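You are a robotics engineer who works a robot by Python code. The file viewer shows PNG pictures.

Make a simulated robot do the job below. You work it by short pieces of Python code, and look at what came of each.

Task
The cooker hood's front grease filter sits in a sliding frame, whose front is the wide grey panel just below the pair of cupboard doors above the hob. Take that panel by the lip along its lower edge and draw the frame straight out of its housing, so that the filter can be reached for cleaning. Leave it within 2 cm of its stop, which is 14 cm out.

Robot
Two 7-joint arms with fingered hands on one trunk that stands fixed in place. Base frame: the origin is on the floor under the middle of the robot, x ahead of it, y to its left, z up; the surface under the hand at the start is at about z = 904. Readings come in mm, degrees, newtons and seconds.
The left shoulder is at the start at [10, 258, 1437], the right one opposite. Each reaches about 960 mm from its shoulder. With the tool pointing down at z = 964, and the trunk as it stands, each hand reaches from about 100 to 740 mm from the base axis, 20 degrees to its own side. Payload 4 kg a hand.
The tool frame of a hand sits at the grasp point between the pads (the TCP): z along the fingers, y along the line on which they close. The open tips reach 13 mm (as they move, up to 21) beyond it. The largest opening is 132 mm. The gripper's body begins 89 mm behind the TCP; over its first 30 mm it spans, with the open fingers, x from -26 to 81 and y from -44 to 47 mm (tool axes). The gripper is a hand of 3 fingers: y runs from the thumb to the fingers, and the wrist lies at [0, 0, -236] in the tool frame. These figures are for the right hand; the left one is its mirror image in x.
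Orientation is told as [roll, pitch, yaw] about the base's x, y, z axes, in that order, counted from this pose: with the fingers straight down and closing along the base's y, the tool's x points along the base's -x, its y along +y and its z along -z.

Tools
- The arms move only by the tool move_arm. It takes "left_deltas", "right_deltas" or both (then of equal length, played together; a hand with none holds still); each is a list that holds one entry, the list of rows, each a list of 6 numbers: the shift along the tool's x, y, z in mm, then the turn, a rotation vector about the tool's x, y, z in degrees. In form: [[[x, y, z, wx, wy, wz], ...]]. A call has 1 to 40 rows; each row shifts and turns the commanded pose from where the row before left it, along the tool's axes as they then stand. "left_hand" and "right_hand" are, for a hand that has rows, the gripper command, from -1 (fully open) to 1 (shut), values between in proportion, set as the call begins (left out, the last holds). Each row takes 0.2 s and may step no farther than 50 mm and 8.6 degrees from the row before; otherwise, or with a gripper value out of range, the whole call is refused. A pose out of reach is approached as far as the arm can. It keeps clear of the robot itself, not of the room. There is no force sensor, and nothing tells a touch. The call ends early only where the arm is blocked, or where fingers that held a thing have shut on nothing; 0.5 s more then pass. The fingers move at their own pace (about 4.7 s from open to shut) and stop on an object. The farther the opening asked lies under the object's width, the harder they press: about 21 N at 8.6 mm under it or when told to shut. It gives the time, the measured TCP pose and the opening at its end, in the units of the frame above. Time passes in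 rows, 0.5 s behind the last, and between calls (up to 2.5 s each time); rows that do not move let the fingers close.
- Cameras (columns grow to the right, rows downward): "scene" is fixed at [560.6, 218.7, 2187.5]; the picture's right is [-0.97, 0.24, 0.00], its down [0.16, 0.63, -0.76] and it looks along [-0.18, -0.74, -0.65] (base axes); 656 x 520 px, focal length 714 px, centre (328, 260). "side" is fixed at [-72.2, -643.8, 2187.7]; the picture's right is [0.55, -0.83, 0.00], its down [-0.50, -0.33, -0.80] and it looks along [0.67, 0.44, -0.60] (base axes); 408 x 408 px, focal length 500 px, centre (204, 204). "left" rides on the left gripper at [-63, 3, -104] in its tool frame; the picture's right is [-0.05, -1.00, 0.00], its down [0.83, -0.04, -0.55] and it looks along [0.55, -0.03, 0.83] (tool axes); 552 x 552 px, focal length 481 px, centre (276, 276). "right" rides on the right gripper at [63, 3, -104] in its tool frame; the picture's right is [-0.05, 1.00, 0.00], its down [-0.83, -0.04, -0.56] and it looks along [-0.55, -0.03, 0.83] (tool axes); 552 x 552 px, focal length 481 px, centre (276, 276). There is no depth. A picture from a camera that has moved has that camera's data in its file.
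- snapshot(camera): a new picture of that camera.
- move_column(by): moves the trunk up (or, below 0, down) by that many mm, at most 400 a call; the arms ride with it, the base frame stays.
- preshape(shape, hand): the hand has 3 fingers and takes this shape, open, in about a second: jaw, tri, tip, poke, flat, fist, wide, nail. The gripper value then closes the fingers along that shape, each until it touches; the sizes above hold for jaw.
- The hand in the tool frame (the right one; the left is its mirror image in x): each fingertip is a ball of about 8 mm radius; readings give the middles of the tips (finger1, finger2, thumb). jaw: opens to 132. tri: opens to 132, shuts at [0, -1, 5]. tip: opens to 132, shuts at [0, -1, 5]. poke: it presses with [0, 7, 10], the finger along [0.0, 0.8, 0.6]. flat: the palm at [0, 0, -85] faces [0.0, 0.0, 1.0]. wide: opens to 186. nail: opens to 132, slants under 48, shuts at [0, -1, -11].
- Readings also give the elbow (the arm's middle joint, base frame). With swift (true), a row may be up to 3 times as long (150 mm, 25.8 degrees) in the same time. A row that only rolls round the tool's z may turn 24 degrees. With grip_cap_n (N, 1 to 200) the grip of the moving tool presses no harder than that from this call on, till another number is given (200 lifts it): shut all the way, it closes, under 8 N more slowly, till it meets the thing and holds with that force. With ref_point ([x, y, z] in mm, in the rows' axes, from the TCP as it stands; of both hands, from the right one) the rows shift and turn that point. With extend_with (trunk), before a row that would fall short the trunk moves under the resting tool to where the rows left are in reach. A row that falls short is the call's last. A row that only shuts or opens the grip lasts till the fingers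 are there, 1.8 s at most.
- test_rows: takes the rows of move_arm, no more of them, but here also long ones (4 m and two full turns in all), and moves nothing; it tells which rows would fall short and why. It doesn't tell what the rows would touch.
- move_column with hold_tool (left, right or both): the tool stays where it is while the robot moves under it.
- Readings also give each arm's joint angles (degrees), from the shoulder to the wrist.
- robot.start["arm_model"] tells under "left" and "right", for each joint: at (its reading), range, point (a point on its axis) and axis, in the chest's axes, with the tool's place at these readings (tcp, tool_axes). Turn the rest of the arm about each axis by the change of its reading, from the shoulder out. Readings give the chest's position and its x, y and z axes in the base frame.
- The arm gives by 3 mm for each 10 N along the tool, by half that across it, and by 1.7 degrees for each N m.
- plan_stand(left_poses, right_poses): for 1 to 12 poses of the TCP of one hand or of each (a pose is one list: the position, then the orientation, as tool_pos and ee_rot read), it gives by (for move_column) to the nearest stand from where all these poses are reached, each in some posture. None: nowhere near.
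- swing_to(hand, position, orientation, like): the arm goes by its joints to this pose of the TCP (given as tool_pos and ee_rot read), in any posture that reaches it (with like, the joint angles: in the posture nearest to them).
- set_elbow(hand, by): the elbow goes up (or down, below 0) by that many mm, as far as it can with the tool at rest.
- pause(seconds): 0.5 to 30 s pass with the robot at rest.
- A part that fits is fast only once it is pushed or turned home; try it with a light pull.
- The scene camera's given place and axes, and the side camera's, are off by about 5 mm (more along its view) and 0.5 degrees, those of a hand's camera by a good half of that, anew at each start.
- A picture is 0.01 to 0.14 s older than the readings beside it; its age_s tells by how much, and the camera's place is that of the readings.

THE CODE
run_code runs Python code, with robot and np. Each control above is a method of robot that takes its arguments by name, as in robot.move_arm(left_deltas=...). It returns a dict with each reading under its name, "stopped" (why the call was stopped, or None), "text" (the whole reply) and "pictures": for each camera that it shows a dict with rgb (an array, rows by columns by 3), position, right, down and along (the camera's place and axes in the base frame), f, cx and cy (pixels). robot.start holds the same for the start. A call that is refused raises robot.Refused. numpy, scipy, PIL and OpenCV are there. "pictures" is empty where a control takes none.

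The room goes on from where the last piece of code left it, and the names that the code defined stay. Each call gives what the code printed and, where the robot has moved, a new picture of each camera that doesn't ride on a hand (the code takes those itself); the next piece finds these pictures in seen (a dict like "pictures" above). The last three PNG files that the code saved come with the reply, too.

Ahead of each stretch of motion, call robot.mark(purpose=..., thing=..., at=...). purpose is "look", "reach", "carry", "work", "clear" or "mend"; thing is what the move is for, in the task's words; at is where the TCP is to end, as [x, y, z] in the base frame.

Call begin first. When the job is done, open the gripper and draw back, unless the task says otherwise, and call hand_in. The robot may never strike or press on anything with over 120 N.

Request:
begin()

```text
The code runs in /workdir/runs/start0.
time_s: 0.0
left_tool_pos: [335.4, -54.5, 1706.6]
left_ee_rot: [0.0, -0.1, 0.0]
left_opening: 132.0
left_shape: jaw
left_fingertips: [[-11.9, 73.0, 5.3], [12.5, 73.4, 5.5], [0.2, -74.8, 4.0]]
left_joint angles: [168.0, -9.2, -146.6, 49.6, 1.0, 115.1, -55.1]
left_elbow: [106.0, 186.7, 1752.9]
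right_tool_pos: [351.7, -475.0, 1707.0]
right_ee_rot: [0.0, -0.2, 0.0]
right_opening: 132.2
right_shape: jaw
right_fingertips: [[11.5, 73.2, 5.1], [-11.6, 74.2, 5.5], [1.1, -75.1, 4.4]]
right_joint angles: [163.8, -9.0, 111.1, 65.7, 20.5, 115.2, 31.1]
right_elbow: [116.3, -234.5, 1755.9]
trunk travel left (down, up): [-462.0, 0.0]
chest position: [-28.3, -0.7, 1436.3]
chest axes: [[1.0, 0.0002, -0.0016], [-0.0002, 1.0, 0.0013], [0.0016, -0.0013, 1.0]]
at 0 s; pictures: scene, side
```

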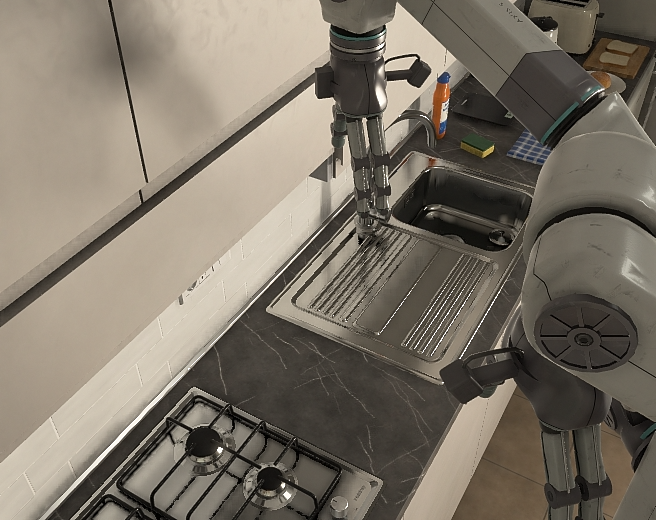

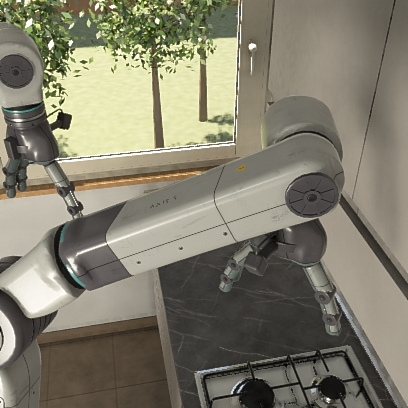

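```python
from PIL import Image
import json
print(robot.start.keys())
print(robot.start['text'])
print(robot.start['arm_model'])
P0={}
for c in ['scene','side','left','right']:
    r=robot.snapshot(camera=c)
    p=r['pictures'][c]; P0[c]=p
    print(c,{k:v for k,v in p.items() if k!='rgb'})
    im=Image.fromarray(p['rgb']); im.resize((im.width*2,im.height*2),Image.LANCZOS).save(f'{c}0.png')
```

```text
dict_keys(['stopped', 'text', 'time_s', 'left_tool_pos', 'left_ee_rot', 'left_opening', 'left_shape', 'left_fingertips', 'left_joint angles', 'left_elbow', 'right_tool_pos', 'right_ee_rot', 'right_opening', 'right_shape', 'right_fingertips', 'right_joint angles', 'right_elbow', 'trunk travel left (down, up)', 'chest position', 'chest axes', 'pictures', 'arm_model'])
time_s: 0.0
left_tool_pos: [335.4, -54.5, 1706.6]
left_ee_rot: [0.0, -0.1, 0.0]
left_opening: 132.0
left_shape: jaw
left_fingertips: [[-11.9, 73.0, 5.3], [12.5, 73.4, 5.5], [0.2, -74.8, 4.0]]
left_joint angles: [168.0, -9.2, -146.6, 49.6, 1.0, 115.1, -55.1]
left_elbow: [106.0, 186.7, 1752.9]
right_tool_pos: [351.7, -475.0, 1707.0]
right_ee_rot: [0.0, -0.2, 0.0]
right_opening: 132.2
right_shape: jaw
right_fingertips: [[11.5, 73.2, 5.1], [-11.6, 74.2, 5.5], [1.1, -75.1, 4.4]]
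right_joint angles: [163.8, -9.0, 111.1, 65.7, 20.5, 115.2, 31.1]
right_elbow: [116.3, -234.5, 1755.9]
trunk travel left (down, up): [-462.0, 0.0]
chest position: [-28.3, -0.7, 1436.3]
chest axes: [[1.0, 0.0002, -0.0016], [-0.0002, 1.0, 0.0013], [0.0016, -0.0013, 1.0]]
{'left': {'at': [168.0, -9.16, -146.63, 49.58, 1.04, 115.1, -55.08], 'range': [[-66.0, 170.0], [-23.0, 147.0], [-147.0, 147.0], [2.0, 144.0], [-164.0, 164.0], [-115.0, 115.0], [-172.0, 172.0]], 'point': [[37.8, 186.5, 0.6], [37.8, 260.0, 0.5], [58.6, 244.0, 99.0], [132.2, 189.3, 320.6], [209.0, 135.1, 400.3], [359.2, -49.0, 509.4], [359.5, -49.3, 454.4]], 'axis': [[0.0, -1.0, 0.0013], [-0.9785, 0.0003, 0.2064], [-0.2038, 0.1579, -0.9662], [0.5657, 0.8245, 0.0154], [-0.7404, 0.5161, -0.4306], [0.5722, 0.8201, -0.001], [-0.0053, 0.0048, 1.0]], 'slides': [False, False, False, False, False, False, False], 'tcp': [360.5, -50.1, 273.1], 'tool_axes': [[-1.0, -0.0003, -0.0053], [-0.0002, 1.0, -0.0048], [0.0053, -0.0048, -1.0]]}, 'right': {'at': [163.76, -9.05, 111.09, 65.65, 20.54, 115.16, 31.06], 'range': [[-66.0, 170.0], [-23.0, 147.0], [-147.0, 147.0], [2.0, 144.0], [-164.0, 164.0], [-115.0, 115.0], [-172.0, 172.0]], 'point': [[37.8, -182.8, 1.1], [37.8, -256.3, 1.2], [65.8, -240.2, 97.8], [143.3, -231.5, 324.6], [201.6, -307.3, 402.5], [375.3, -469.6, 511.3], [375.5, -469.8, 456.3]], 'axis': [[0.0, -1.0, 0.0013], [0.9605, -0.0004, -0.2782], [0.2748, 0.1585, 0.9484], [0.8804, 0.355, -0.3144], [0.4654, -0.7741, 0.4292], [0.8564, 0.5164, 0.0027], [0.0047, -0.0024, -1.0]], 'slides': [False, False, False, False, False, False, False], 'tcp': [376.4, -470.2, 275.0], 'tool_axes': [[-1.0, -0.0005, -0.0047], [-0.0005, 1.0, -0.0024], [0.0047, -0.0024, -1.0]]}}
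scene {'position': array([ 560.6,  218.7, 2187.5]), 'right': array([-0.9709,  0.2396,  0.    ]), 'down': array([ 0.1564,  0.6339, -0.7574]), 'along': array([-0.1815, -0.7354, -0.6529]), 'f': 714.3, 'cx': 328.0, 'cy': 260.0, 'age_s': 0.089}
side {'position': array([ -72.2, -643.8, 2187.7]), 'right': array([ 0.5519, -0.8339,  0.    ]), 'down': array([-0.4962, -0.3284, -0.8037]), 'along': array([ 0.6702,  0.4435, -0.5951]), 'f': 500.2, 'cx': 204.0, 'cy': 204.0, 'age_s': 0.095}
left {'position': array([ 397.3,  -50.1, 1812.1]), 'right': array([ 0.0529, -0.9986,  0.0031]), 'down': array([-0.8316, -0.0423,  0.5538]), 'along': array([-0.5528, -0.0319, -0.8327]), 'f': 481.3, 'cx': 276.0, 'cy': 276.0, 'age_s': 0.107}
right {'position': array([ 287.3, -472.4, 1811. ]), 'right': array([ 5.120e-02,  9.987e-01, -2.000e-04]), 'down': array([ 0.8297, -0.0424,  0.5566]), 'along': array([ 0.5558, -0.0286, -0.8308]), 'f': 481.3, 'cx': 276.0, 'cy': 276.0, 'age_s': 0.101}
at 0 s; pictures: side0.png, left0.png, right0.png
```

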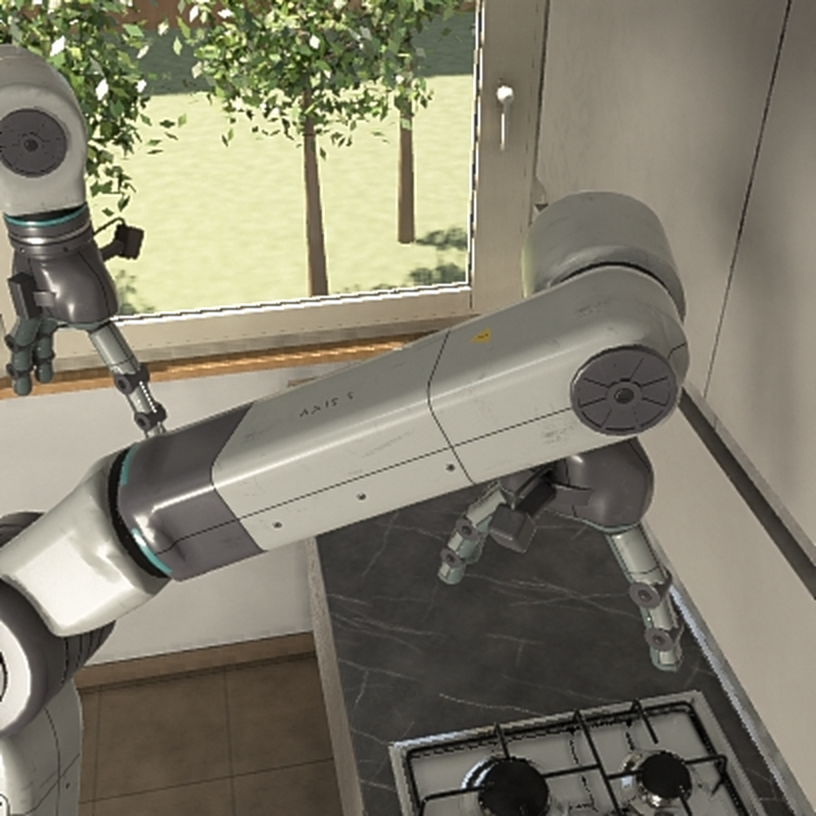

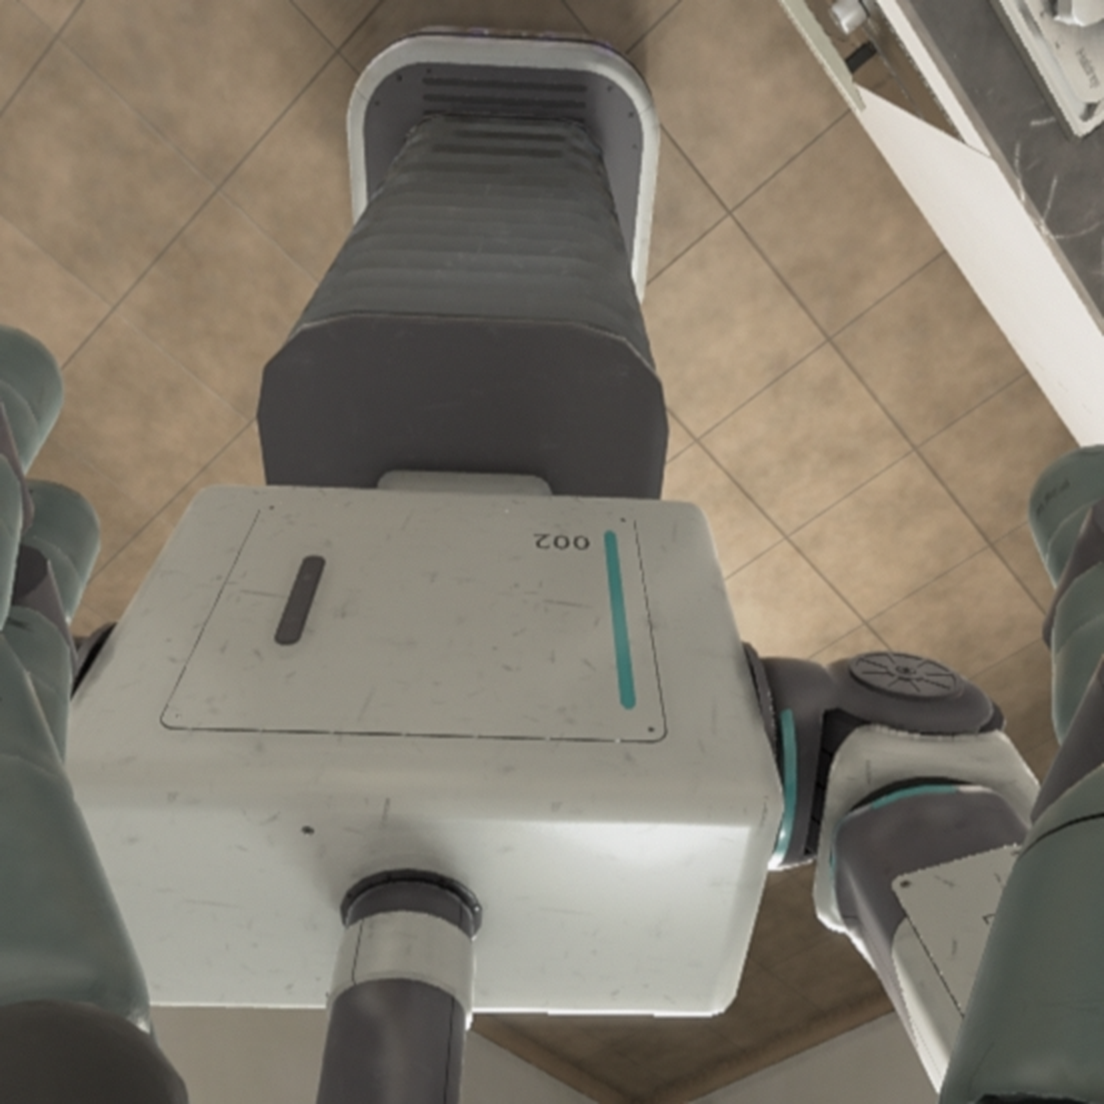

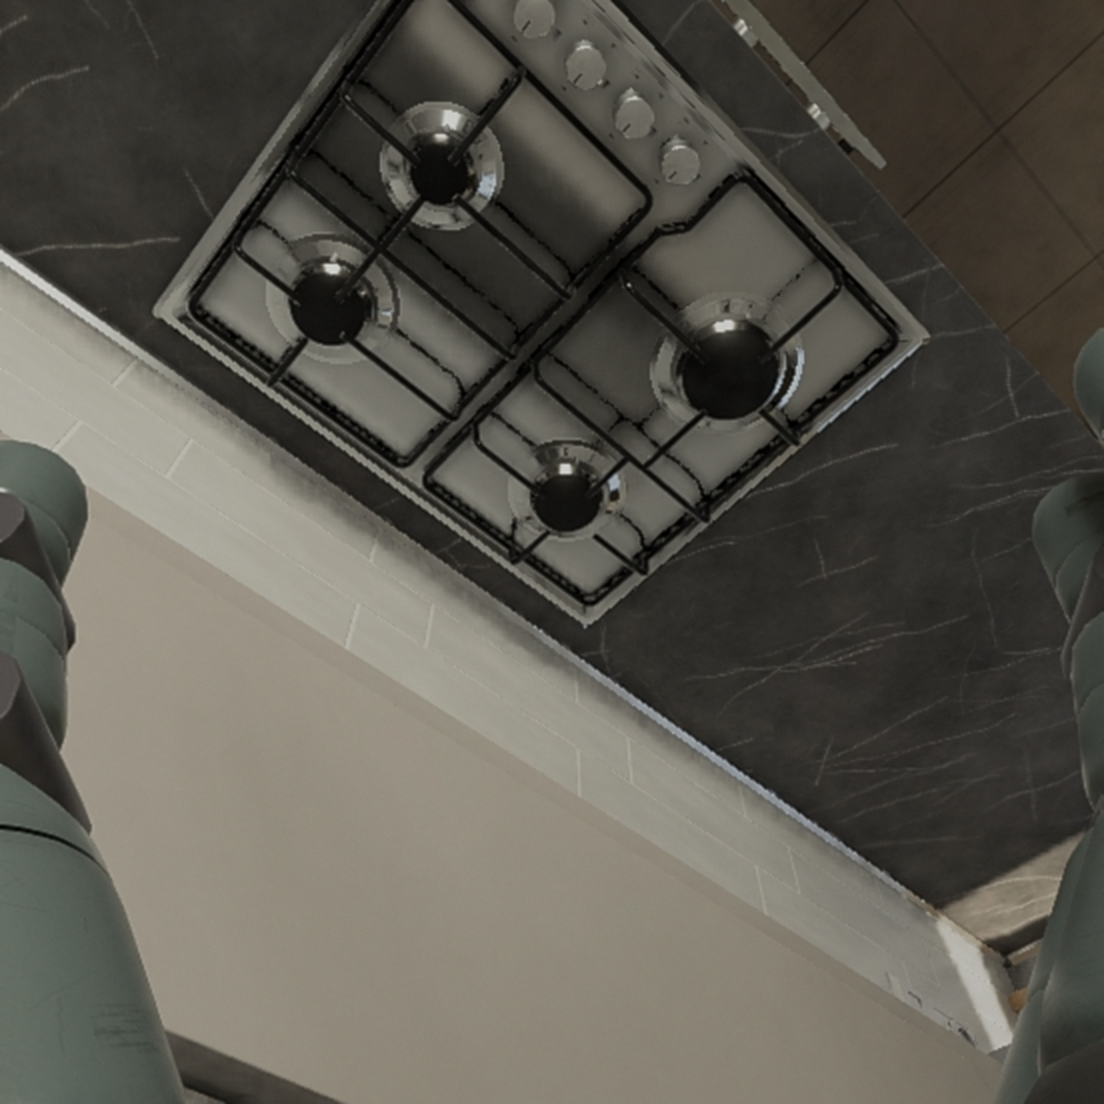

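View /workdir/runs/start0/scene0.png

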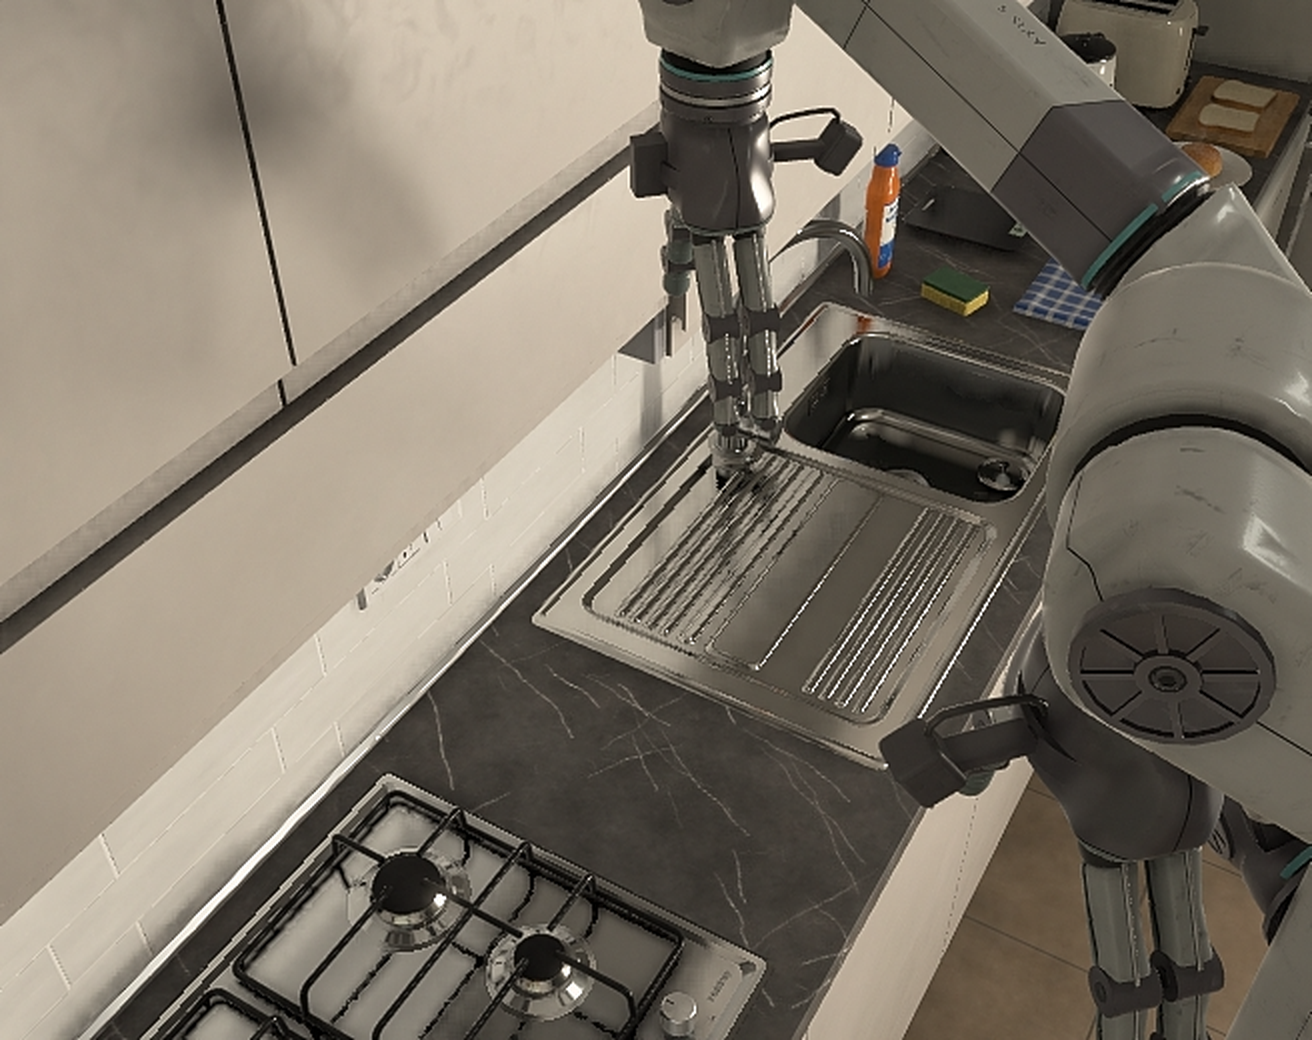

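```python
def ray(p,u,v):
    d=p['along']+p['right']*(u-p['cx'])/p['f']+p['down']*(v-p['cy'])/p['f']
    return np.array(p['position'],float),d/np.linalg.norm(d)
def onz(p,u,v,z):
    o,d=ray(p,u,v); return o+d*(z-o[2])/d[2]
def proj(p,X):
    d=np.array(X,float)-p['position']; z=d@p['along']
    return np.array([p['cx']+p['f']*(d@p['right'])/z,p['cy']+p['f']*(d@p['down'])/z])
np.set_printoptions(precision=2,suppress=True)
R=P0['right'];S=P0['scene'];D=P0['side']
print('hob corners right cam')
hc=[onz(R,u/2,v/2,908) for u,v in [(153,314),(586,627),(930,338)]]
for h in hc: print(h)
print(hc[1]-hc[0],hc[2]-hc[1])
print('scene',[onz(S,u/2,v/2,908) for u,v in [(386,773),(768,962)]])
print('side',[onz(D,u/2,v/2,908) for u,v in [(391,744),(697,690)]])
print('counter front', [onz(R,u/2,v/2,904) for u,v in [(730,25),(1100,445)]])
print('counter front scene', [onz(S,u/2,v/2,904) for u,v in [(803,1039),(915,820)]])
def crop(p,box,s,name,gain=True):
    a=p['rgb'][box[1]:box[3],box[0]:box[2]].astype(float)
    if gain:
        lo,hi=np.percentile(a,1),np.percentile(a,99.5); a=np.clip((a-lo)/(hi-lo)*255,0,255)
    im=Image.fromarray(a.astype(np.uint8)); im.resize((im.width*s,im.height*s),Image.BICUBIC).save(name)
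crop(S,(0,150,260,480),4,'a.png')
crop(S,(230,0,460,240),5,'b.png')
crop(D,(260,60,408,360),4,'c.png')
```

```text
hob corners right cam
[ 594.51 -875.33  908.  ]
[1000.87 -468.53  908.  ]
[ 657.58 -119.57  908.  ]
[406.36 406.79   0.  ] [-343.29  348.97    0.  ]
scene [array([ 608.87, -867.97,  908.  ]), array([ 258.87, -531.91,  908.  ])]
side [array([ 658.85, -129.91,  908.  ]), array([1002.09, -472.44,  908.  ])]
counter front [array([ 375.98, -329.2 ,  904.  ]), array([787.87,  80.94, 904.  ])]
counter front scene [array([ 250.  , -445.77,  904.  ]), array([  47.36, -664.7 ,  904.  ])]
at 0 s; pictures: a.png, b.png, c.png
```

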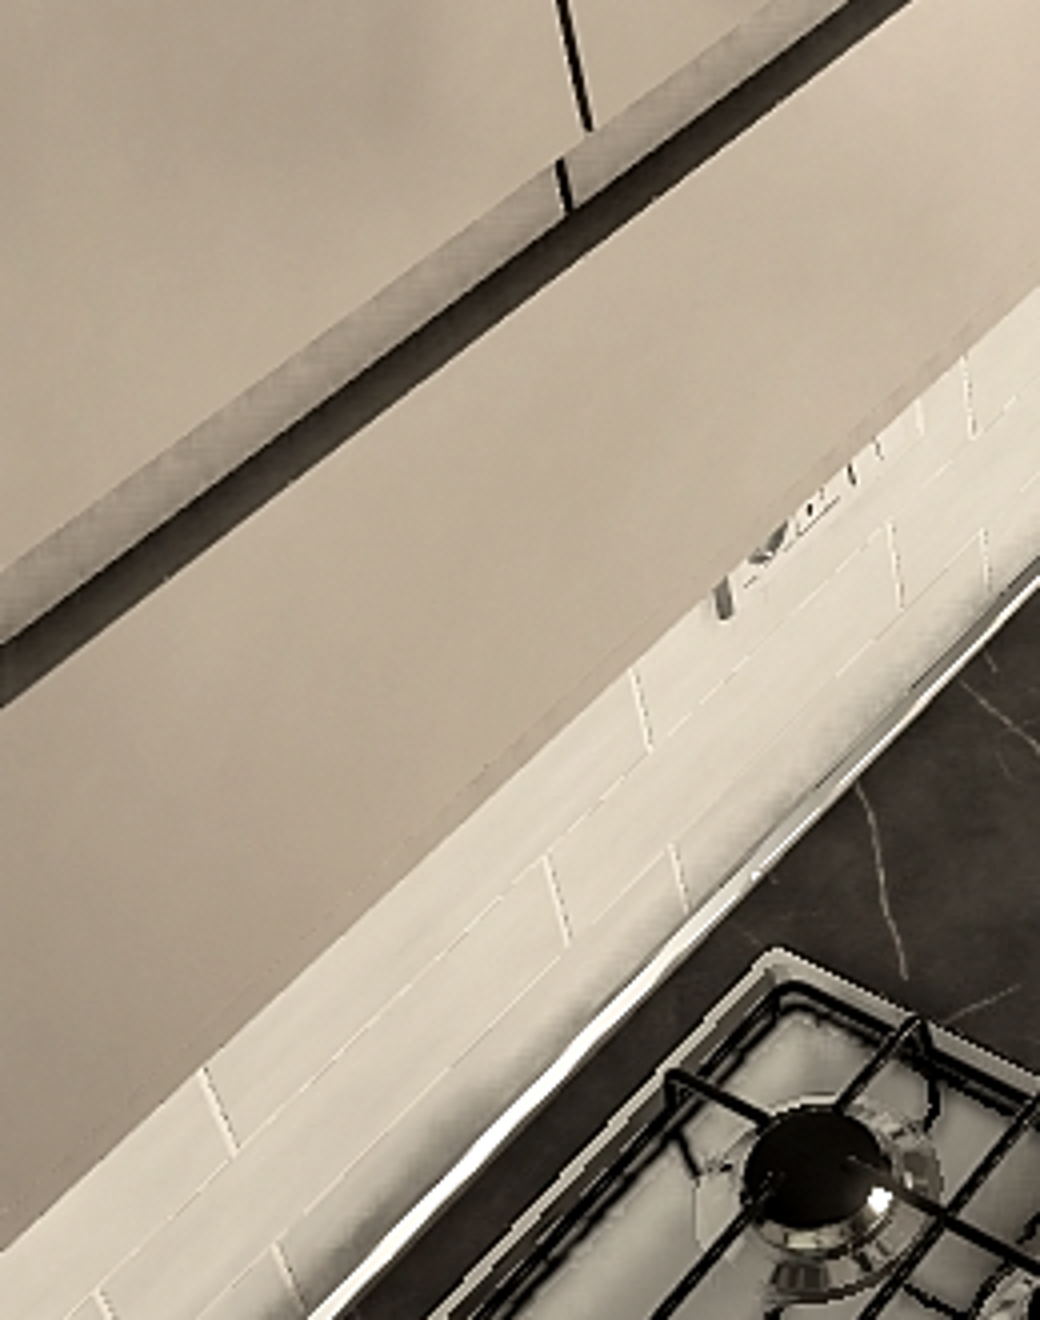

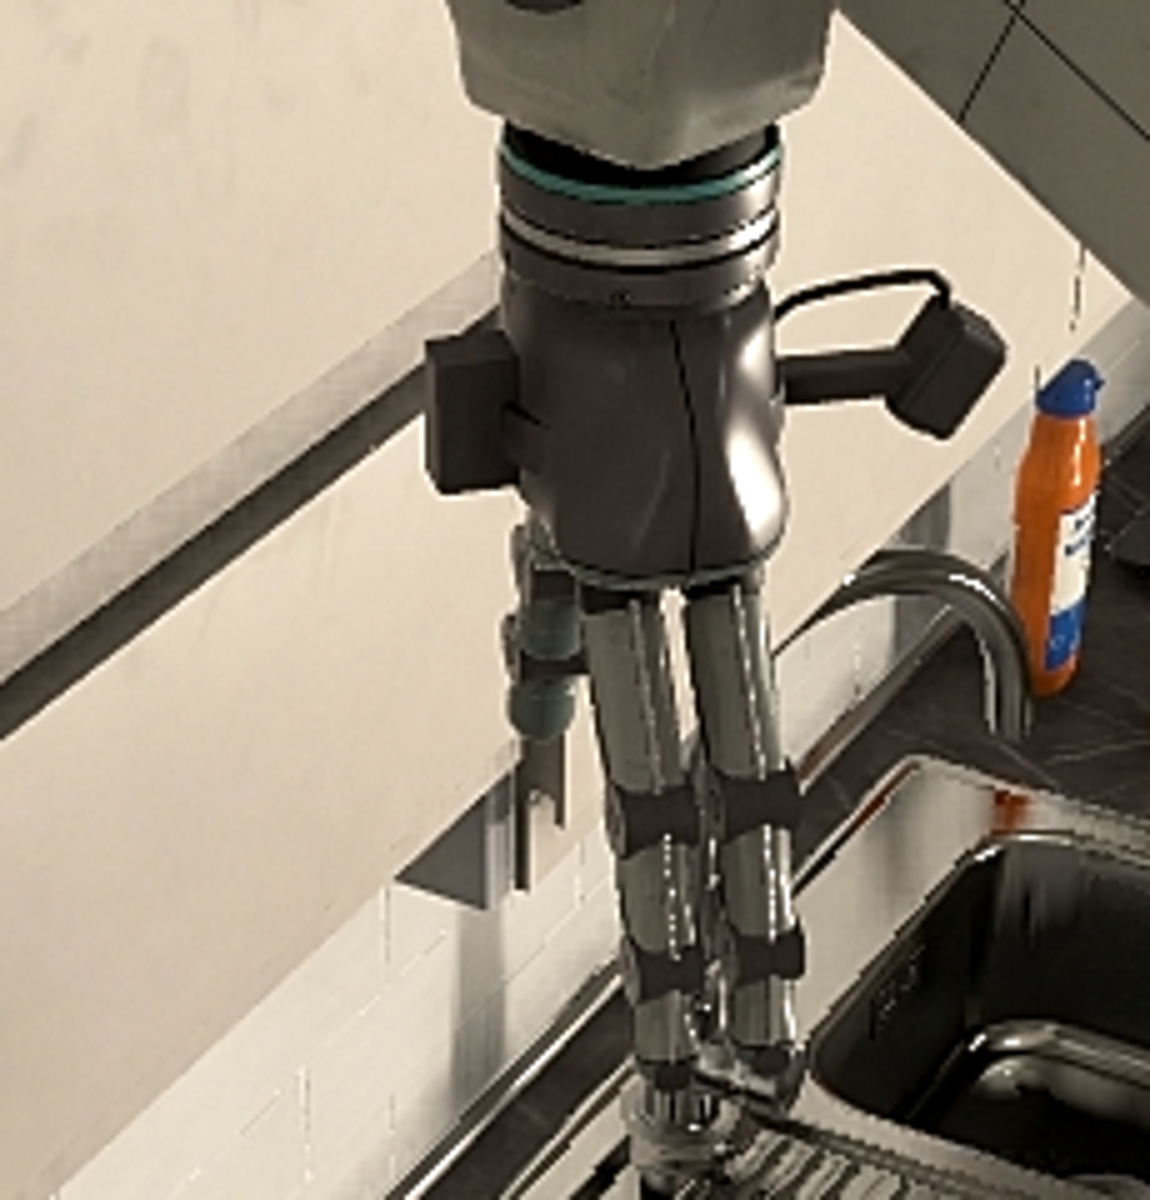

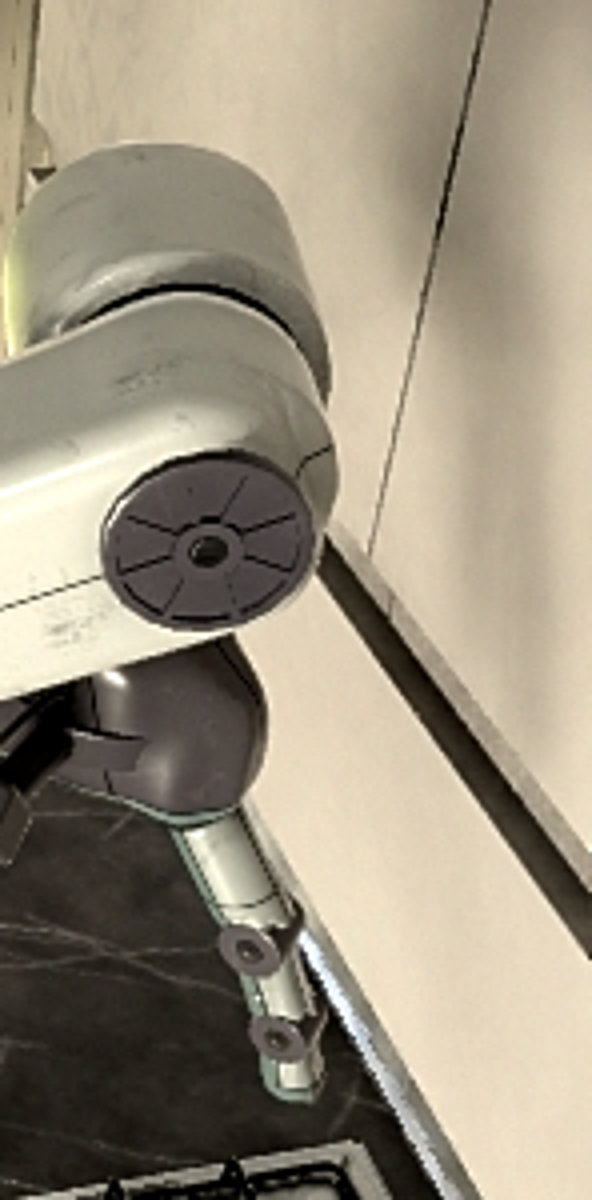

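```python
c45=np.sqrt(.5)
T=np.array([c45,c45,0]);W=np.array([c45,-c45,0]);Z=np.array([0,0,1.])
K=np.array([T,W,Z])
def k(X): return K@np.array(X,float)
def b(s,d,z): return K.T@np.array([s,d,z],float)
def tri(rs):
    A=np.zeros((3,3));B=np.zeros(3)
    for o,d in rs:
        M=np.eye(3)-np.outer(d,d);A+=M;B+=M@o
    X=np.linalg.solve(A,B)
    return X,[np.linalg.norm(np.cross(X-o,d)) for o,d in rs]
X,e=tri([ray(S,590/4,150+131/4),ray(D,260+370/4,60+556/4)]);print(k(X),e)
X,e=tri([ray(S,561/4,150+162/4),ray(D,260+390/4,60+590/4)]);print(k(X),e)
X,e=tri([ray(S,570/4,150+212/4),ray(D,260+389/4,60+618/4)]);print(k(X),e)
def sl(p,u,v):
    o,d=ray(p,u,v);o=k(o);d=k(d);return o,d[2]/d[1],d[0]/d[1]
for nm,p,pts in [('S strip top',S,[(0,150+572/4),(770/4,150),(230+495/5,250/5)]),
 ('S dark top',S,[(0,150+645/4),(850/4,150),(230+495/5,310/5)]),
 ('S dark bot',S,[(0,150+707/4),(912/4,150),(230+420/5,405/5)]),
 ('S panel bot',S,[(0,150+1250/4),(1040/4,150+285/4),(230+395/5,878/5)]),
 ('D strip top',D,[(260+340/4,60+522/4),(408,60+885/4)]),
 ('D dark top',D,[(260+328/4,60+540/4),(408,60+893/4)]),
 ('D dark bot',D,[(260+318/4,60+570/4),(408,60+960/4)]),
 ('R panel bot',R,[(88/2,488/2),(990/2,1052/2)]),
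 ('R dark bot',R,[(165/2,1030/2),(345/2,1103/2)]),
 ]:
    for u,v in pts:
        o,m,ms=sl(p,u,v); print(nm,o,round(m,3),'z,s at d=750',round(o[2]+m*(750-o[1])),round(o[0]+ms*(750-o[1])),'at 1099',round(o[2]+m*(1099-o[1])),round(o[0]+ms*(1099-o[1])))
```

```text
[  79.38  766.17 1720.67] [np.float64(1.6744994823408514), np.float64(1.674499482341065)]
[  79.24  779.48 1703.4 ] [np.float64(3.4545646534830143), np.float64(3.4545646534829704)]
[  79.74  781.08 1686.78] [np.float64(1.60351734501575), np.float64(1.603517345015799)]
S strip top [ 551.05  241.76 2187.5 ] -0.894 z,s at d=750 1733 297 at 1099 1421 122
S strip top [ 551.05  241.76 2187.5 ] -0.885 z,s at d=750 1738 17 at 1099 1429 -349
S strip top [ 551.05  241.76 2187.5 ] -0.878 z,s at d=750 1741 -293 at 1099 1434 -873
S dark top [ 551.05  241.76 2187.5 ] -0.93 z,s at d=750 1715 303 at 1099 1390 133
S dark top [ 551.05  241.76 2187.5 ] -0.921 z,s at d=750 1719 -17 at 1099 1398 -407
S dark top [ 551.05  241.76 2187.5 ] -0.915 z,s at d=750 1722 -293 at 1099 1403 -873
S dark bot [ 551.05  241.76 2187.5 ] -0.961 z,s at d=750 1699 309 at 1099 1364 143
S dark bot [ 551.05  241.76 2187.5 ] -0.952 z,s at d=750 1704 -46 at 1099 1372 -456
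S dark bot [ 551.05  241.76 2187.5 ] -0.939 z,s at d=750 1710 -251 at 1099 1382 -802
S panel bot [ 551.05  241.76 2187.5 ] -1.259 z,s at d=750 1547 365 at 1099 1108 237
S panel bot [ 551.05  241.76 2187.5 ] -1.245 z,s at d=750 1555 -100 at 1099 1120 -547
S panel bot [ 551.05  241.76 2187.5 ] -1.24 z,s at d=750 1557 -233 at 1099 1124 -771
D strip top [-506.29  404.18 2187.7 ] -1.304 z,s at d=750 1737 81 at 1099 1282 674
D strip top [-506.29  404.18 2187.7 ] -1.328 z,s at d=750 1728 -113 at 1099 1265 284
D dark top [-506.29  404.18 2187.7 ] -1.342 z,s at d=750 1724 87 at 1099 1256 687
D dark top [-506.29  404.18 2187.7 ] -1.335 z,s at d=750 1726 -114 at 1099 1260 282
D dark bot [-506.29  404.18 2187.7 ] -1.391 z,s at d=750 1707 90 at 1099 1221 693
D dark bot [-506.29  404.18 2187.7 ] -1.395 z,s at d=750 1705 -124 at 1099 1218 262
R panel bot [-130.89  537.19 1811.  ] -1.248 z,s at d=750 1545 -138 at 1099 1110 -149
R panel bot [-130.89  537.19 1811.  ] -1.264 z,s at d=750 1542 365 at 1099 1101 1179
R dark bot [-130.89  537.19 1811.  ] -0.561 z,s at d=750 1692 -55 at 1099 1496 68
R dark bot [-130.89  537.19 1811.  ] -0.563 z,s at d=750 1691 -7 at 1099 1495 197
at 0 s; pictures: none, as the robot has not moved
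```

```python
import cv2
def avg(c,n=8):
    acc=0
    for i in range(n):
        p=robot.snapshot(camera=c)['pictures'][c]; acc=acc+p['rgb'].astype(float)
    p=dict(p);p['rgb']=acc/n;return p
Ra=avg('right');Sa=avg('scene');Da=avg('side')
def rect(p,d,s0,s1,z0,z1,sc):
    ss=np.arange(s1,s0,-1/sc);zz=np.arange(z1,z0,-1/sc)
    SS,ZZ=np.meshgrid(ss,zz)
    X=SS[...,None]*T+d*W+ZZ[...,None]*Z-p['position']
    z=X@p['along'];u=p['cx']+p['f']*(X@p['right'])/z;v=p['cy']+p['f']*(X@p['down'])/z
    u[z<0]=-100
    return cv2.remap(p['rgb'].astype(np.float32),(u-.5).astype(np.float32),(v-.5).astype(np.float32),cv2.INTER_CUBIC)
for nm,p,lo,hi in [('a',Ra,110,175),('b',Sa,130,220),('c',Da,60,200)]:
    a=rect(p,765,-500,700,1450,1800,1.2)
    Image.fromarray(np.clip((a-lo)/(hi-lo)*255,0,255).astype(np.uint8)).save(nm+'.png')
print(robot.snapshot(camera='side')['text'])
```

```text
taken
at 0 s; pictures: a.png, b.png, c.png
```

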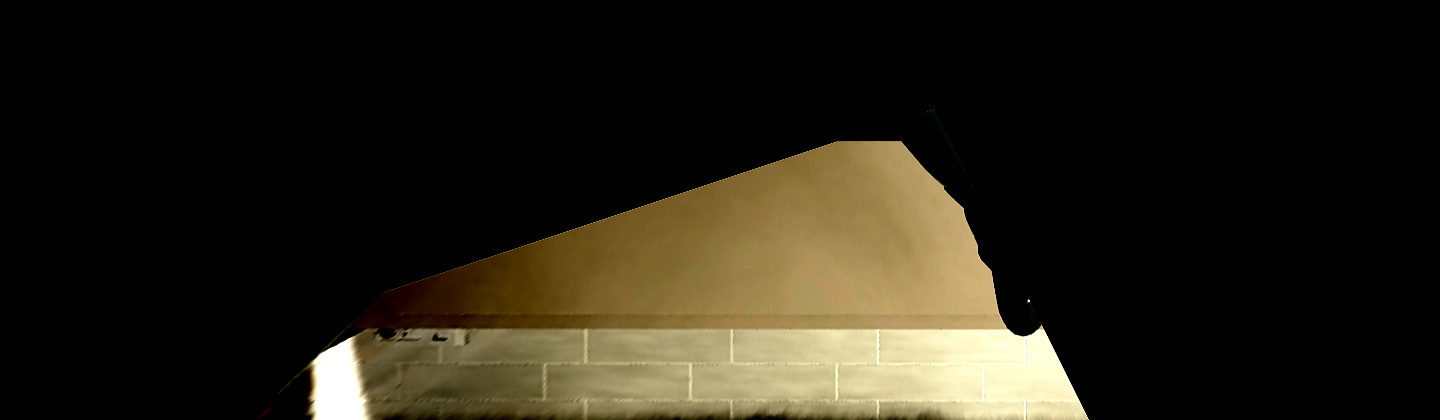

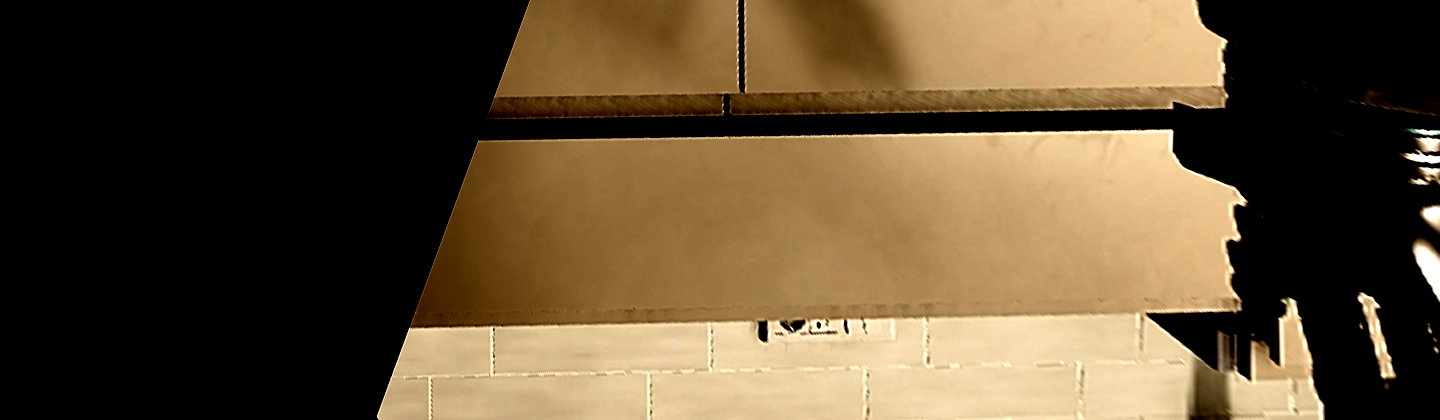

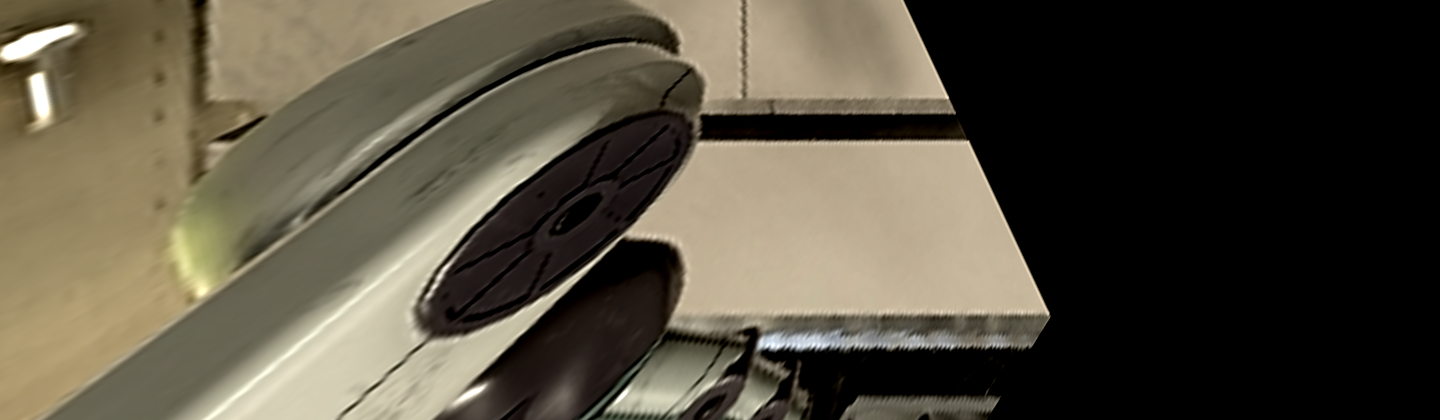

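```python
from scipy.spatial.transform import Rotation as Ro
from scipy.optimize import least_squares
AM=robot.start['arm_model']
R0=np.diag([-1.,1,-1])
def rot_of(e): return Ro.from_euler('xyz',e,degrees=True).as_matrix()@R0
def eul_of(M): return Ro.from_matrix(M@R0.T).as_euler('xyz',degrees=True)
last=robot.start
def fk(h,q,st=None):
    st=st or last
    m=AM[h];Rr=np.eye(3);t=np.zeros(3);pts=[]
    for i in range(7):
        p=np.array(m['point'][i]);a=np.array(m['axis'][i]);a=a/np.linalg.norm(a)
        pts.append(Rr@p+t)
        Ri=Ro.from_rotvec(a*np.radians(q[i]-m['at'][i])).as_matrix()
        t=t+Rr@(p-Ri@p);Rr=Rr@Ri
    C=np.array(st['chest axes']).T;c=np.array(st['chest position'])
    tcp=C@(Rr@np.array(m['tcp'])+t)+c
    return tcp,C@Rr@np.array(m['tool_axes']).T,[C@p+c for p in pts]
def ik(h,X,M,q0,w=0.02):
    rg=np.array(AM[h]['range'])
    q0=np.clip(q0,rg[:,0]+.01,rg[:,1]-.01)
    def f(q):
        t,Rr,_=fk(h,q)
        return np.r_[t-X,Ro.from_matrix(Rr@M.T).as_rotvec()*300,w*(q-q0)]
    r=least_squares(f,q0,bounds=(rg[:,0],rg[:,1]))
    return r.x,np.linalg.norm(r.fun[:6])
def ori(el,yaw=0):
    z=W*np.cos(np.radians(el))+Z*np.sin(np.radians(el));x=-T;y=np.cross(z,x)
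    return Ro.from_rotvec(Z*np.radians(yaw)).as_matrix()@np.array([x,y,z]).T
def rows_between(poses):
    out=[]
    for (X0,M0),(X1,M1) in zip(poses[:-1],poses[1:]):
        out.append([float(v) for v in np.r_[M0.T@(X1-X0),Ro.from_matrix(M0.T@M1).as_rotvec(degrees=True)]])
    return out
def interp(A,B,n,ease=False):
    rv=Ro.from_matrix(A[1].T@B[1]).as_rotvec()
    ts=np.linspace(0,1,n+1)[1:]
    if ease: ts=0.5*ts+0.5*(3*ts**2-2*ts**3)
    return [(A[0]+(B[0]-A[0])*t,A[1]@Ro.from_rotvec(rv*t).as_matrix()) for t in ts]
q0=np.array(last['right_joint angles'])
cur=(np.array(last['right_tool_pos']),rot_of(last['right_ee_rot']))
print(fk('right',q0),k(cur[0]))
for el,s,d,z in [(0,80,650,1510),(20,60,660,1490),(0,0,650,1510),(45,60,700,1470)]:
    tgt=(b(s,d,z),ori(el))
    ps=[cur]+interp(cur,tgt,20)
    q=q0
    print('---',el,s,d,z,eul_of(tgt[1]))
    for i,(X,M) in enumerate(ps):
        q,e=ik('right',X,M,q)
        if i%4==0: print(q,round(e,1),k(fk('right',q)[2][3]),k(fk('right',q)[2][5]))
    print(robot.test_rows(right_deltas=[rows_between(ps)])['text'])
```

```text
(array([ 348.15, -471.43, 1709.83]), array([[-1.,  0.,  0.],
       [ 0.,  1.,  0.],
       [-0.,  0., -1.]]), [array([   9.54, -183.49, 1437.1 ]), array([   9.55, -256.99, 1437.11]), array([  37.64, -241.1 , 1533.72]), array([ 115.35, -232.89, 1760.46]), array([ 173.74, -308.93, 1838.07]), array([ 347.56, -471.59, 1946.13]), array([ 347.64, -471.61, 1891.13])]) [ -87.19  584.57 1707.  ]
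--- 0 80 650 1510 [-90.  -0.  45.]
[163.41  -8.55 111.18  65.49  20.68 114.73  31.15] 0.0 [ -83.36  249.71 1759.89] [ -87.74  583.97 1943.3 ]
[167.29 -23.   116.64  85.33  20.46  90.02  26.41] 0.0 [ -39.35  173.08 1749.68] [ -30.05  526.77 1891.77]
[170.   -23.   130.06  89.76  12.14  70.42  31.44] 46.1 [ -43.16  164.01 1750.73] [  28.87  527.59 1836.84]
[170.   -23.   144.31  95.79  -5.84  47.89  47.37] 81.7 [ -36.02  163.7  1747.61] [  96.89  518.37 1740.17]
[170.   -23.   147.   110.38 -27.56  12.96  63.28] 95.4 [ -34.7   163.43 1746.99] [  55.8   509.61 1628.69]
[170.   -23.   147.   137.96   6.01 -42.08  20.28] 78.8 [ -34.7   163.43 1746.99] [  -3.97  458.95 1510.18]
right hand would fall short: row 3, 4, 5, 6, 7, 8, 9, 10, 11, 12, 13, 14, 15, 16, 17, 18, 19, 20 (row 3: the arm would meet the robot's body; short by 6.0 mm and 2.0 degrees; another posture of the arm reaches the last pose; with extend_with the robot looks for a place from which the rows are in reach)
right fingertips at the last pose, as now bent (base frame): [[509.0, -413.0, 1438.0], [526.0, -396.0, 1438.0], [517.0, -404.0, 1587.0]]
--- 20 60 660 1490 [-110.    0.   45.]
[163.41  -8.55 111.18  65.49  20.68 114.73  31.15] 0.0 [ -83.36  249.71 1759.89] [ -87.74  583.97 1943.3 ]
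[170.   -23.   120.21  87.21  17.11  85.21  29.45] 4.9 [ -48.11  163.11 1752.7 ] [ -27.93  520.12 1884.15]
[170.   -23.   132.66  91.43   6.61  62.89  38.  ] 66.3 [ -41.85  164.1  1750.18] [  40.01  529.72 1813.58]
[170.   -23.   147.   102.65 -25.57  32.84  68.9 ] 93.8 [ -34.7   163.43 1746.99] [  79.98  515.25 1674.71]
[170.   -23.   147.   110.47 -59.9   10.    95.98] 123.9 [ -34.7   163.43 1746.99] [  21.37  509.86 1615.79]
[170.   -23.   147.   109.66 -57.49   1.11  82.98] 211.3 [ -34.7   163.43 1746.99] [  26.54  510.9  1620.6 ]
right hand would fall short: row 3, 4, 5, 6, 7, 8, 9, 10, 11, 12, 13, 14, 15, 16, 17, 18, 19, 20 (row 3: the arm would meet the robot's body; short by 12.0 mm and 5.0 degrees; another posture of the arm reaches the last pose; with extend_with the robot looks for a place from which the rows are in reach)
right fingertips at the last pose, as now bent (base frame): [[520.0, -452.0, 1424.0], [537.0, -435.0, 1424.0], [491.0, -407.0, 1564.0]]
--- 0 0 650 1510 [-90.  -0.  45.]
[163.41  -8.55 111.18  65.49  20.68 114.73  31.15] 0.0 [ -83.36  249.71 1759.89] [ -87.74  583.97 1943.3 ]
[167.8  -22.65 115.4   86.27  20.    89.55  24.66] 0.0 [ -43.22  172.37 1751.3 ] [ -46.05  526.77 1891.77]
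[170.   -23.   125.32  92.17  14.4   69.65  25.77] 49.6 [ -45.55  163.69 1751.7 ] [  -7.93  532.38 1838.91]
[170.   -23.   136.05 100.31   2.69  44.41  34.73] 93.1 [ -40.13  164.11 1749.45] [  37.84  535.64 1746.79]
[170.   -23.   147.   113.62 -56.66  12.33  92.27] 93.4 [ -34.7   163.43 1746.99] [  15.56  504.05 1598.84]
[170.   -23.   147.   113.56 -74.73   5.66 102.26] 122.2 [ -34.7   163.43 1746.99] [  -4.65  506.04 1599.74]
right hand would fall short: row 3, 4, 5, 6, 7, 8, 9, 10, 11, 12, 13, 14, 15, 16, 17, 18, 19, 20 (row 3: the arm would meet the robot's body; short by 4.0 mm and 2.0 degrees; another posture of the arm reaches the last pose; with extend_with the robot looks for a place from which the rows are in reach)
right fingertips at the last pose, as now bent (base frame): [[452.0, -470.0, 1438.0], [469.0, -453.0, 1438.0], [461.0, -461.0, 1587.0]]
--- 45 60 700 1470 [-135.    0.   45.]
[163.41  -8.55 111.18  65.49  20.68 114.73  31.15] 0.0 [ -83.36  249.71 1759.89] [ -87.74  583.97 1943.3 ]
[170.   -23.   121.75  87.58  15.29  80.71  32.65] 14.5 [ -47.34  163.31 1752.4 ] [ -19.13  522.42 1875.94]
[170.   -23.   138.6   93.95  -6.02  52.17  53.78] 74.7 [ -38.85  164.05 1748.89] [  66.12  527.52 1768.04]
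[170.   -23.   147.   107.79 -54.76  20.96 100.  ] 91.6 [ -34.7   163.43 1746.99] [  35.15  513.23 1631.53]
[ 133.83  -23.    147.    101.05 -113.27   60.98  172.  ] 132.9 [  83.55  281.63 1639.16] [  52.15  588.55 1427.08]
[ 112.78  -23.    147.     90.6  -115.44   94.49  172.  ] 72.4 [ 123.13  321.2  1536.38] [  87.35  597.19 1285.82]
right hand would fall short: row 3, 4, 5, 6, 7, 8, 9, 10, 11, 12, 13, 14, 15, 16, 17, 18, 19, 20 (row 3: the arm would meet the robot's body; short by 16.0 mm and 7.0 degrees; another posture of the arm reaches the last pose; with extend_with the robot looks for a place from which the rows are in reach)
right fingertips at the last pose, as now bent (base frame): [[566.0, -499.0, 1423.0], [583.0, -482.0, 1423.0], [500.0, -415.0, 1528.0]]
at 0 s; pictures: scene, side
```

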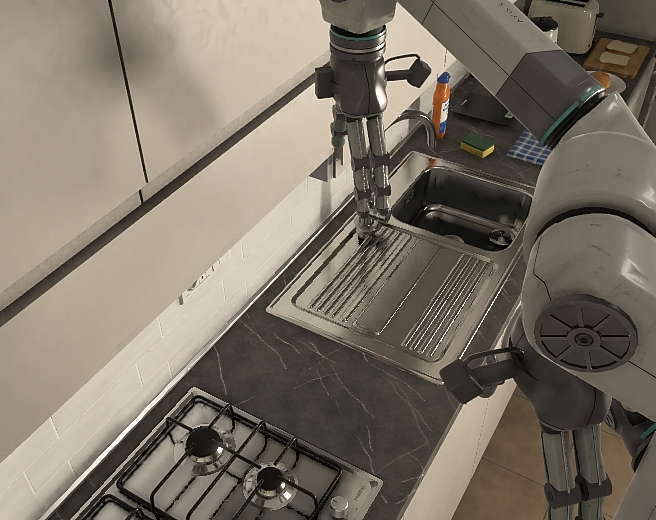

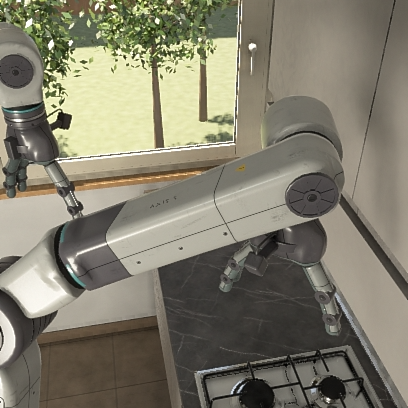

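```python
rng=np.random.default_rng(0)
def sols(h,X,M,q3s):
    out=[]
    rg=np.array(AM[h]['range'])
    for q3 in q3s:
        found=[]
        for t in range(10):
            qi=rng.uniform(rg[:,0],rg[:,1]);qi[2]=q3
            def f(q):
                tt,Rr,_=fk(h,q)
                return np.r_[tt-X,Ro.from_matrix(Rr@M.T).as_rotvec()*300,(q[2]-q3)]
            r=least_squares(f,qi,bounds=(rg[:,0],rg[:,1]),max_nfev=40)
            if np.linalg.norm(r.fun)<1 and not any(np.abs(r.x-g).max()<3 for g in found): found.append(r.x)
        out+=found
    return out
for el,s,d,z in [(30,80,660,1470),(60,80,775,1530),(60,80,635,1530)]:
    print('---',el,s,d,z)
    for q in sols('right',b(s,d,z),ori(el),[-20,0,20,40,60]):
        path=[fk('right',q0+(q-q0)*t) for t in np.linspace(0,1,21)]
        print(q.round(),'elbow',k(path[-1][2][3]).round(),'maxd',round(max(k(p[0])[1] for p in path)))
```

```text
--- 30 80 660 1470
[ 20.  52. -20. 136. 126.  83.  62.] elbow [-288.  445. 1242.] maxd 686
[  15.   38.  -20.  117.  -71.  -70. -105.] elbow [-246.  398. 1178.] maxd 736
[   9.    4.   -0.  116.  -91.  -40. -111.] elbow [-130.  265. 1108.] maxd 753
[  8.  15.  -0. 136. 115.  51.  46.] elbow [-185.  306. 1117.] maxd 736
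[-66. 115.  59. 132. 154. 113.  92.] elbow [-271.  511. 1491.] maxd 676
--- 60 80 775 1530
[ 29.  45. -20. 103.  86.  61.  96.] elbow [-236.  456. 1235.] maxd 775
[  32.   45.  -20.   81. -104.  -62.  -62.] elbow [-230.  464. 1243.] maxd 853
[ 25.  20.   0. 101.  59.  40. 105.] elbow [-139.  387. 1162.] maxd 785
[  27.   30.   -0.   83. -125.  -49.  -55.] elbow [-181.  424. 1191.] maxd 873
[ 35.  -8.  20.  92.  -0.  32. 144.] elbow [   2.  317. 1175.] maxd 780
[  28.   12.   20.   88. -160.  -35.  -35.] elbow [-103.  372. 1159.] maxd 886
[ 46. -21.  40.  85. -38.  41. 169.] elbow [  73.  294. 1228.] maxd 775
[ 36. -11.  40.  98. 144. -33.   4.] elbow [  11.  310. 1179.] maxd 965
--- 60 80 635 1530
[ 17.  48. -20. 127.  89.  68.  78.] elbow [-279.  429. 1219.] maxd 671
[ 19.  46. -20. 106. -98. -68. -81.] elbow [-268.  433. 1218.] maxd 736
[ 11.   3.  -0. 125.  51.  31.  95.] elbow [-120.  270. 1110.] maxd 688
[  12.   24.   -0.  108. -120.  -47.  -73.] elbow [-203.  355. 1141.] maxd 771
[ -66.  118.   39.  108.  -55. -115.  -70.] elbow [-258.  515. 1487.] maxd 734
at 0 s; pictures: none, as the robot has not moved
```

```python
HP=np.array([[12,82,13],[-12,82,13],[0,-84,13],[81,0,-104],[100,0,-130],[-60,-40,-130],[0,50,-236],[0,-50,-236],[70,0,-236],[-70,0,-236]],float)
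LH=[np.array(last['left_tool_pos'])+np.array(v) for v in [(0,-80,0),(0,80,0),(0,0,100),(80,0,110),(0,0,236)]]
def evalpath(qa,qb,verbose=False):
    ts=np.linspace(0,1,41);path=[fk('right',qa+(qb-qa)*t) for t in ts]
    A,B=path[0][0],path[-1][0];u=(B-A)/np.linalg.norm(B-A)
    dev=max(np.linalg.norm(p[0]-(A+u*np.clip((p[0]-A)@u,0,np.linalg.norm(B-A)))) for p in path)
    sink=min(A[2],B[2])-min(p[0][2] for p in path)
    cl=1e9;cL=1e9
    for i,p in enumerate(path):
        pts=[p[0]+p[1]@h for h in HP]+p[2][3:6]
        for X in pts:
            s,d,z=k(X);cl=min(cl,np.hypot(max(765-d,0),max(1500-z,0)))
            cL=min(cL,min(np.linalg.norm(X-l) for l in LH))
        if verbose and i%4==0: print(k(p[0]).round(),k(p[1][:,2]),'wr',k(p[2][5]).round(),'el',k(p[2][3]).round())
    return dict(dev=round(dev),sink=round(sink),hood=round(cl),left=round(cL))
for el,s,d,z in [(80,80,720,1420),(80,80,770,1410),(70,60,690,1430)]:
    print('---',el,s,d,z)
    for q in sols('right',b(s,d,z),ori(el),[-20,0,15,30]):
        if q[5]<0: continue
        print(q.round(),'elbow',k(fk('right',q)[2][3]).round(),evalpath(q0,q))
print('thumb behind')
for el,s,d,z in [(80,80,720,1420)]:
    for q in sols('right',b(s,d,z),ori(el)@np.diag([-1,-1,1]),[-20,0,15,30]):
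        if q[5]<0: continue
        print(q.round(),'elbow',k(fk('right',q)[2][3]).round(),evalpath(q0,q))
```

```text
--- 80 80 720 1420
[ 23.  32. -20.  83.  45.  78. 120.] elbow [-194.  411. 1179.] {'dev': 309, 'sink': 0, 'hood': 0, 'left': 176}
[ 23.  13.  -0.  79.  20.  70. 136.] elbow [-118.  356. 1145.] {'dev': 272, 'sink': 0, 'hood': 0, 'left': 155}
[ 27.   1.  15.  75.  -1.  70. 148.] elbow [ -54.  326. 1150.] {'dev': 234, 'sink': 0, 'hood': 0, 'left': 141}
[ 34.  -9.  30.  71. -20.  73. 159.] elbow [   1.  310. 1171.] {'dev': 199, 'sink': 0, 'hood': 0, 'left': 130}
--- 80 80 770 1410
[ 31.  29. -20.  68.  43.  81. 129.] elbow [-156.  428. 1195.] {'dev': 279, 'sink': 0, 'hood': 0, 'left': 176}
[ 32.  15.  -0.  64.  19.  76. 140.] elbow [ -97.  391. 1174.] {'dev': 250, 'sink': 0, 'hood': 0, 'left': 159}
[ 35.   5.  15.  60.   1.  76. 150.] elbow [ -48.  372. 1179.] {'dev': 220, 'sink': 0, 'hood': 0, 'left': 148}
[ 40.  -2.  30.  57. -17.  78. 158.] elbow [  -7.  362. 1196.] {'dev': 192, 'sink': 0, 'hood': 0, 'left': 139}
--- 70 60 690 1430
[ 13.  41. -20. 104.  63.  74. 106.] elbow [-263.  402. 1186.] {'dev': 365, 'sink': 0, 'hood': 0, 'left': 181}
[ 11.  13.   0. 100.  32.  56. 124.] elbow [-162.  311. 1119.] {'dev': 316, 'sink': 0, 'hood': 0, 'left': 153}
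[ 17.  -6.  15.  95.   1.  53. 146.] elbow [ -64.  261. 1123.] {'dev': 256, 'sink': 0, 'hood': 0, 'left': 133}
[ 26. -19.  30.  90. -22.  57. 162.] elbow [   8.  239. 1154.] {'dev': 209, 'sink': 0, 'hood': 0, 'left': 120}
thumb behind
[ 23.  32. -20.  83.  45.  78. -60.] elbow [-194.  411. 1179.] {'dev': 308, 'sink': 0, 'hood': 0, 'left': 176}
[ 23.  13.  -0.  79.  20.  70. -44.] elbow [-118.  356. 1146.] {'dev': 272, 'sink': 0, 'hood': 0, 'left': 155}
[ 27.   1.  15.  75.  -1.  70. -32.] elbow [ -54.  326. 1150.] {'dev': 234, 'sink': 0, 'hood': 0, 'left': 141}
[ 34.  -9.  30.  71. -20.  73. -21.] elbow [   1.  310. 1171.] {'dev': 199, 'sink': 0, 'hood': 0, 'left': 130}
at 0 s; pictures: none, as the robot has not moved
```

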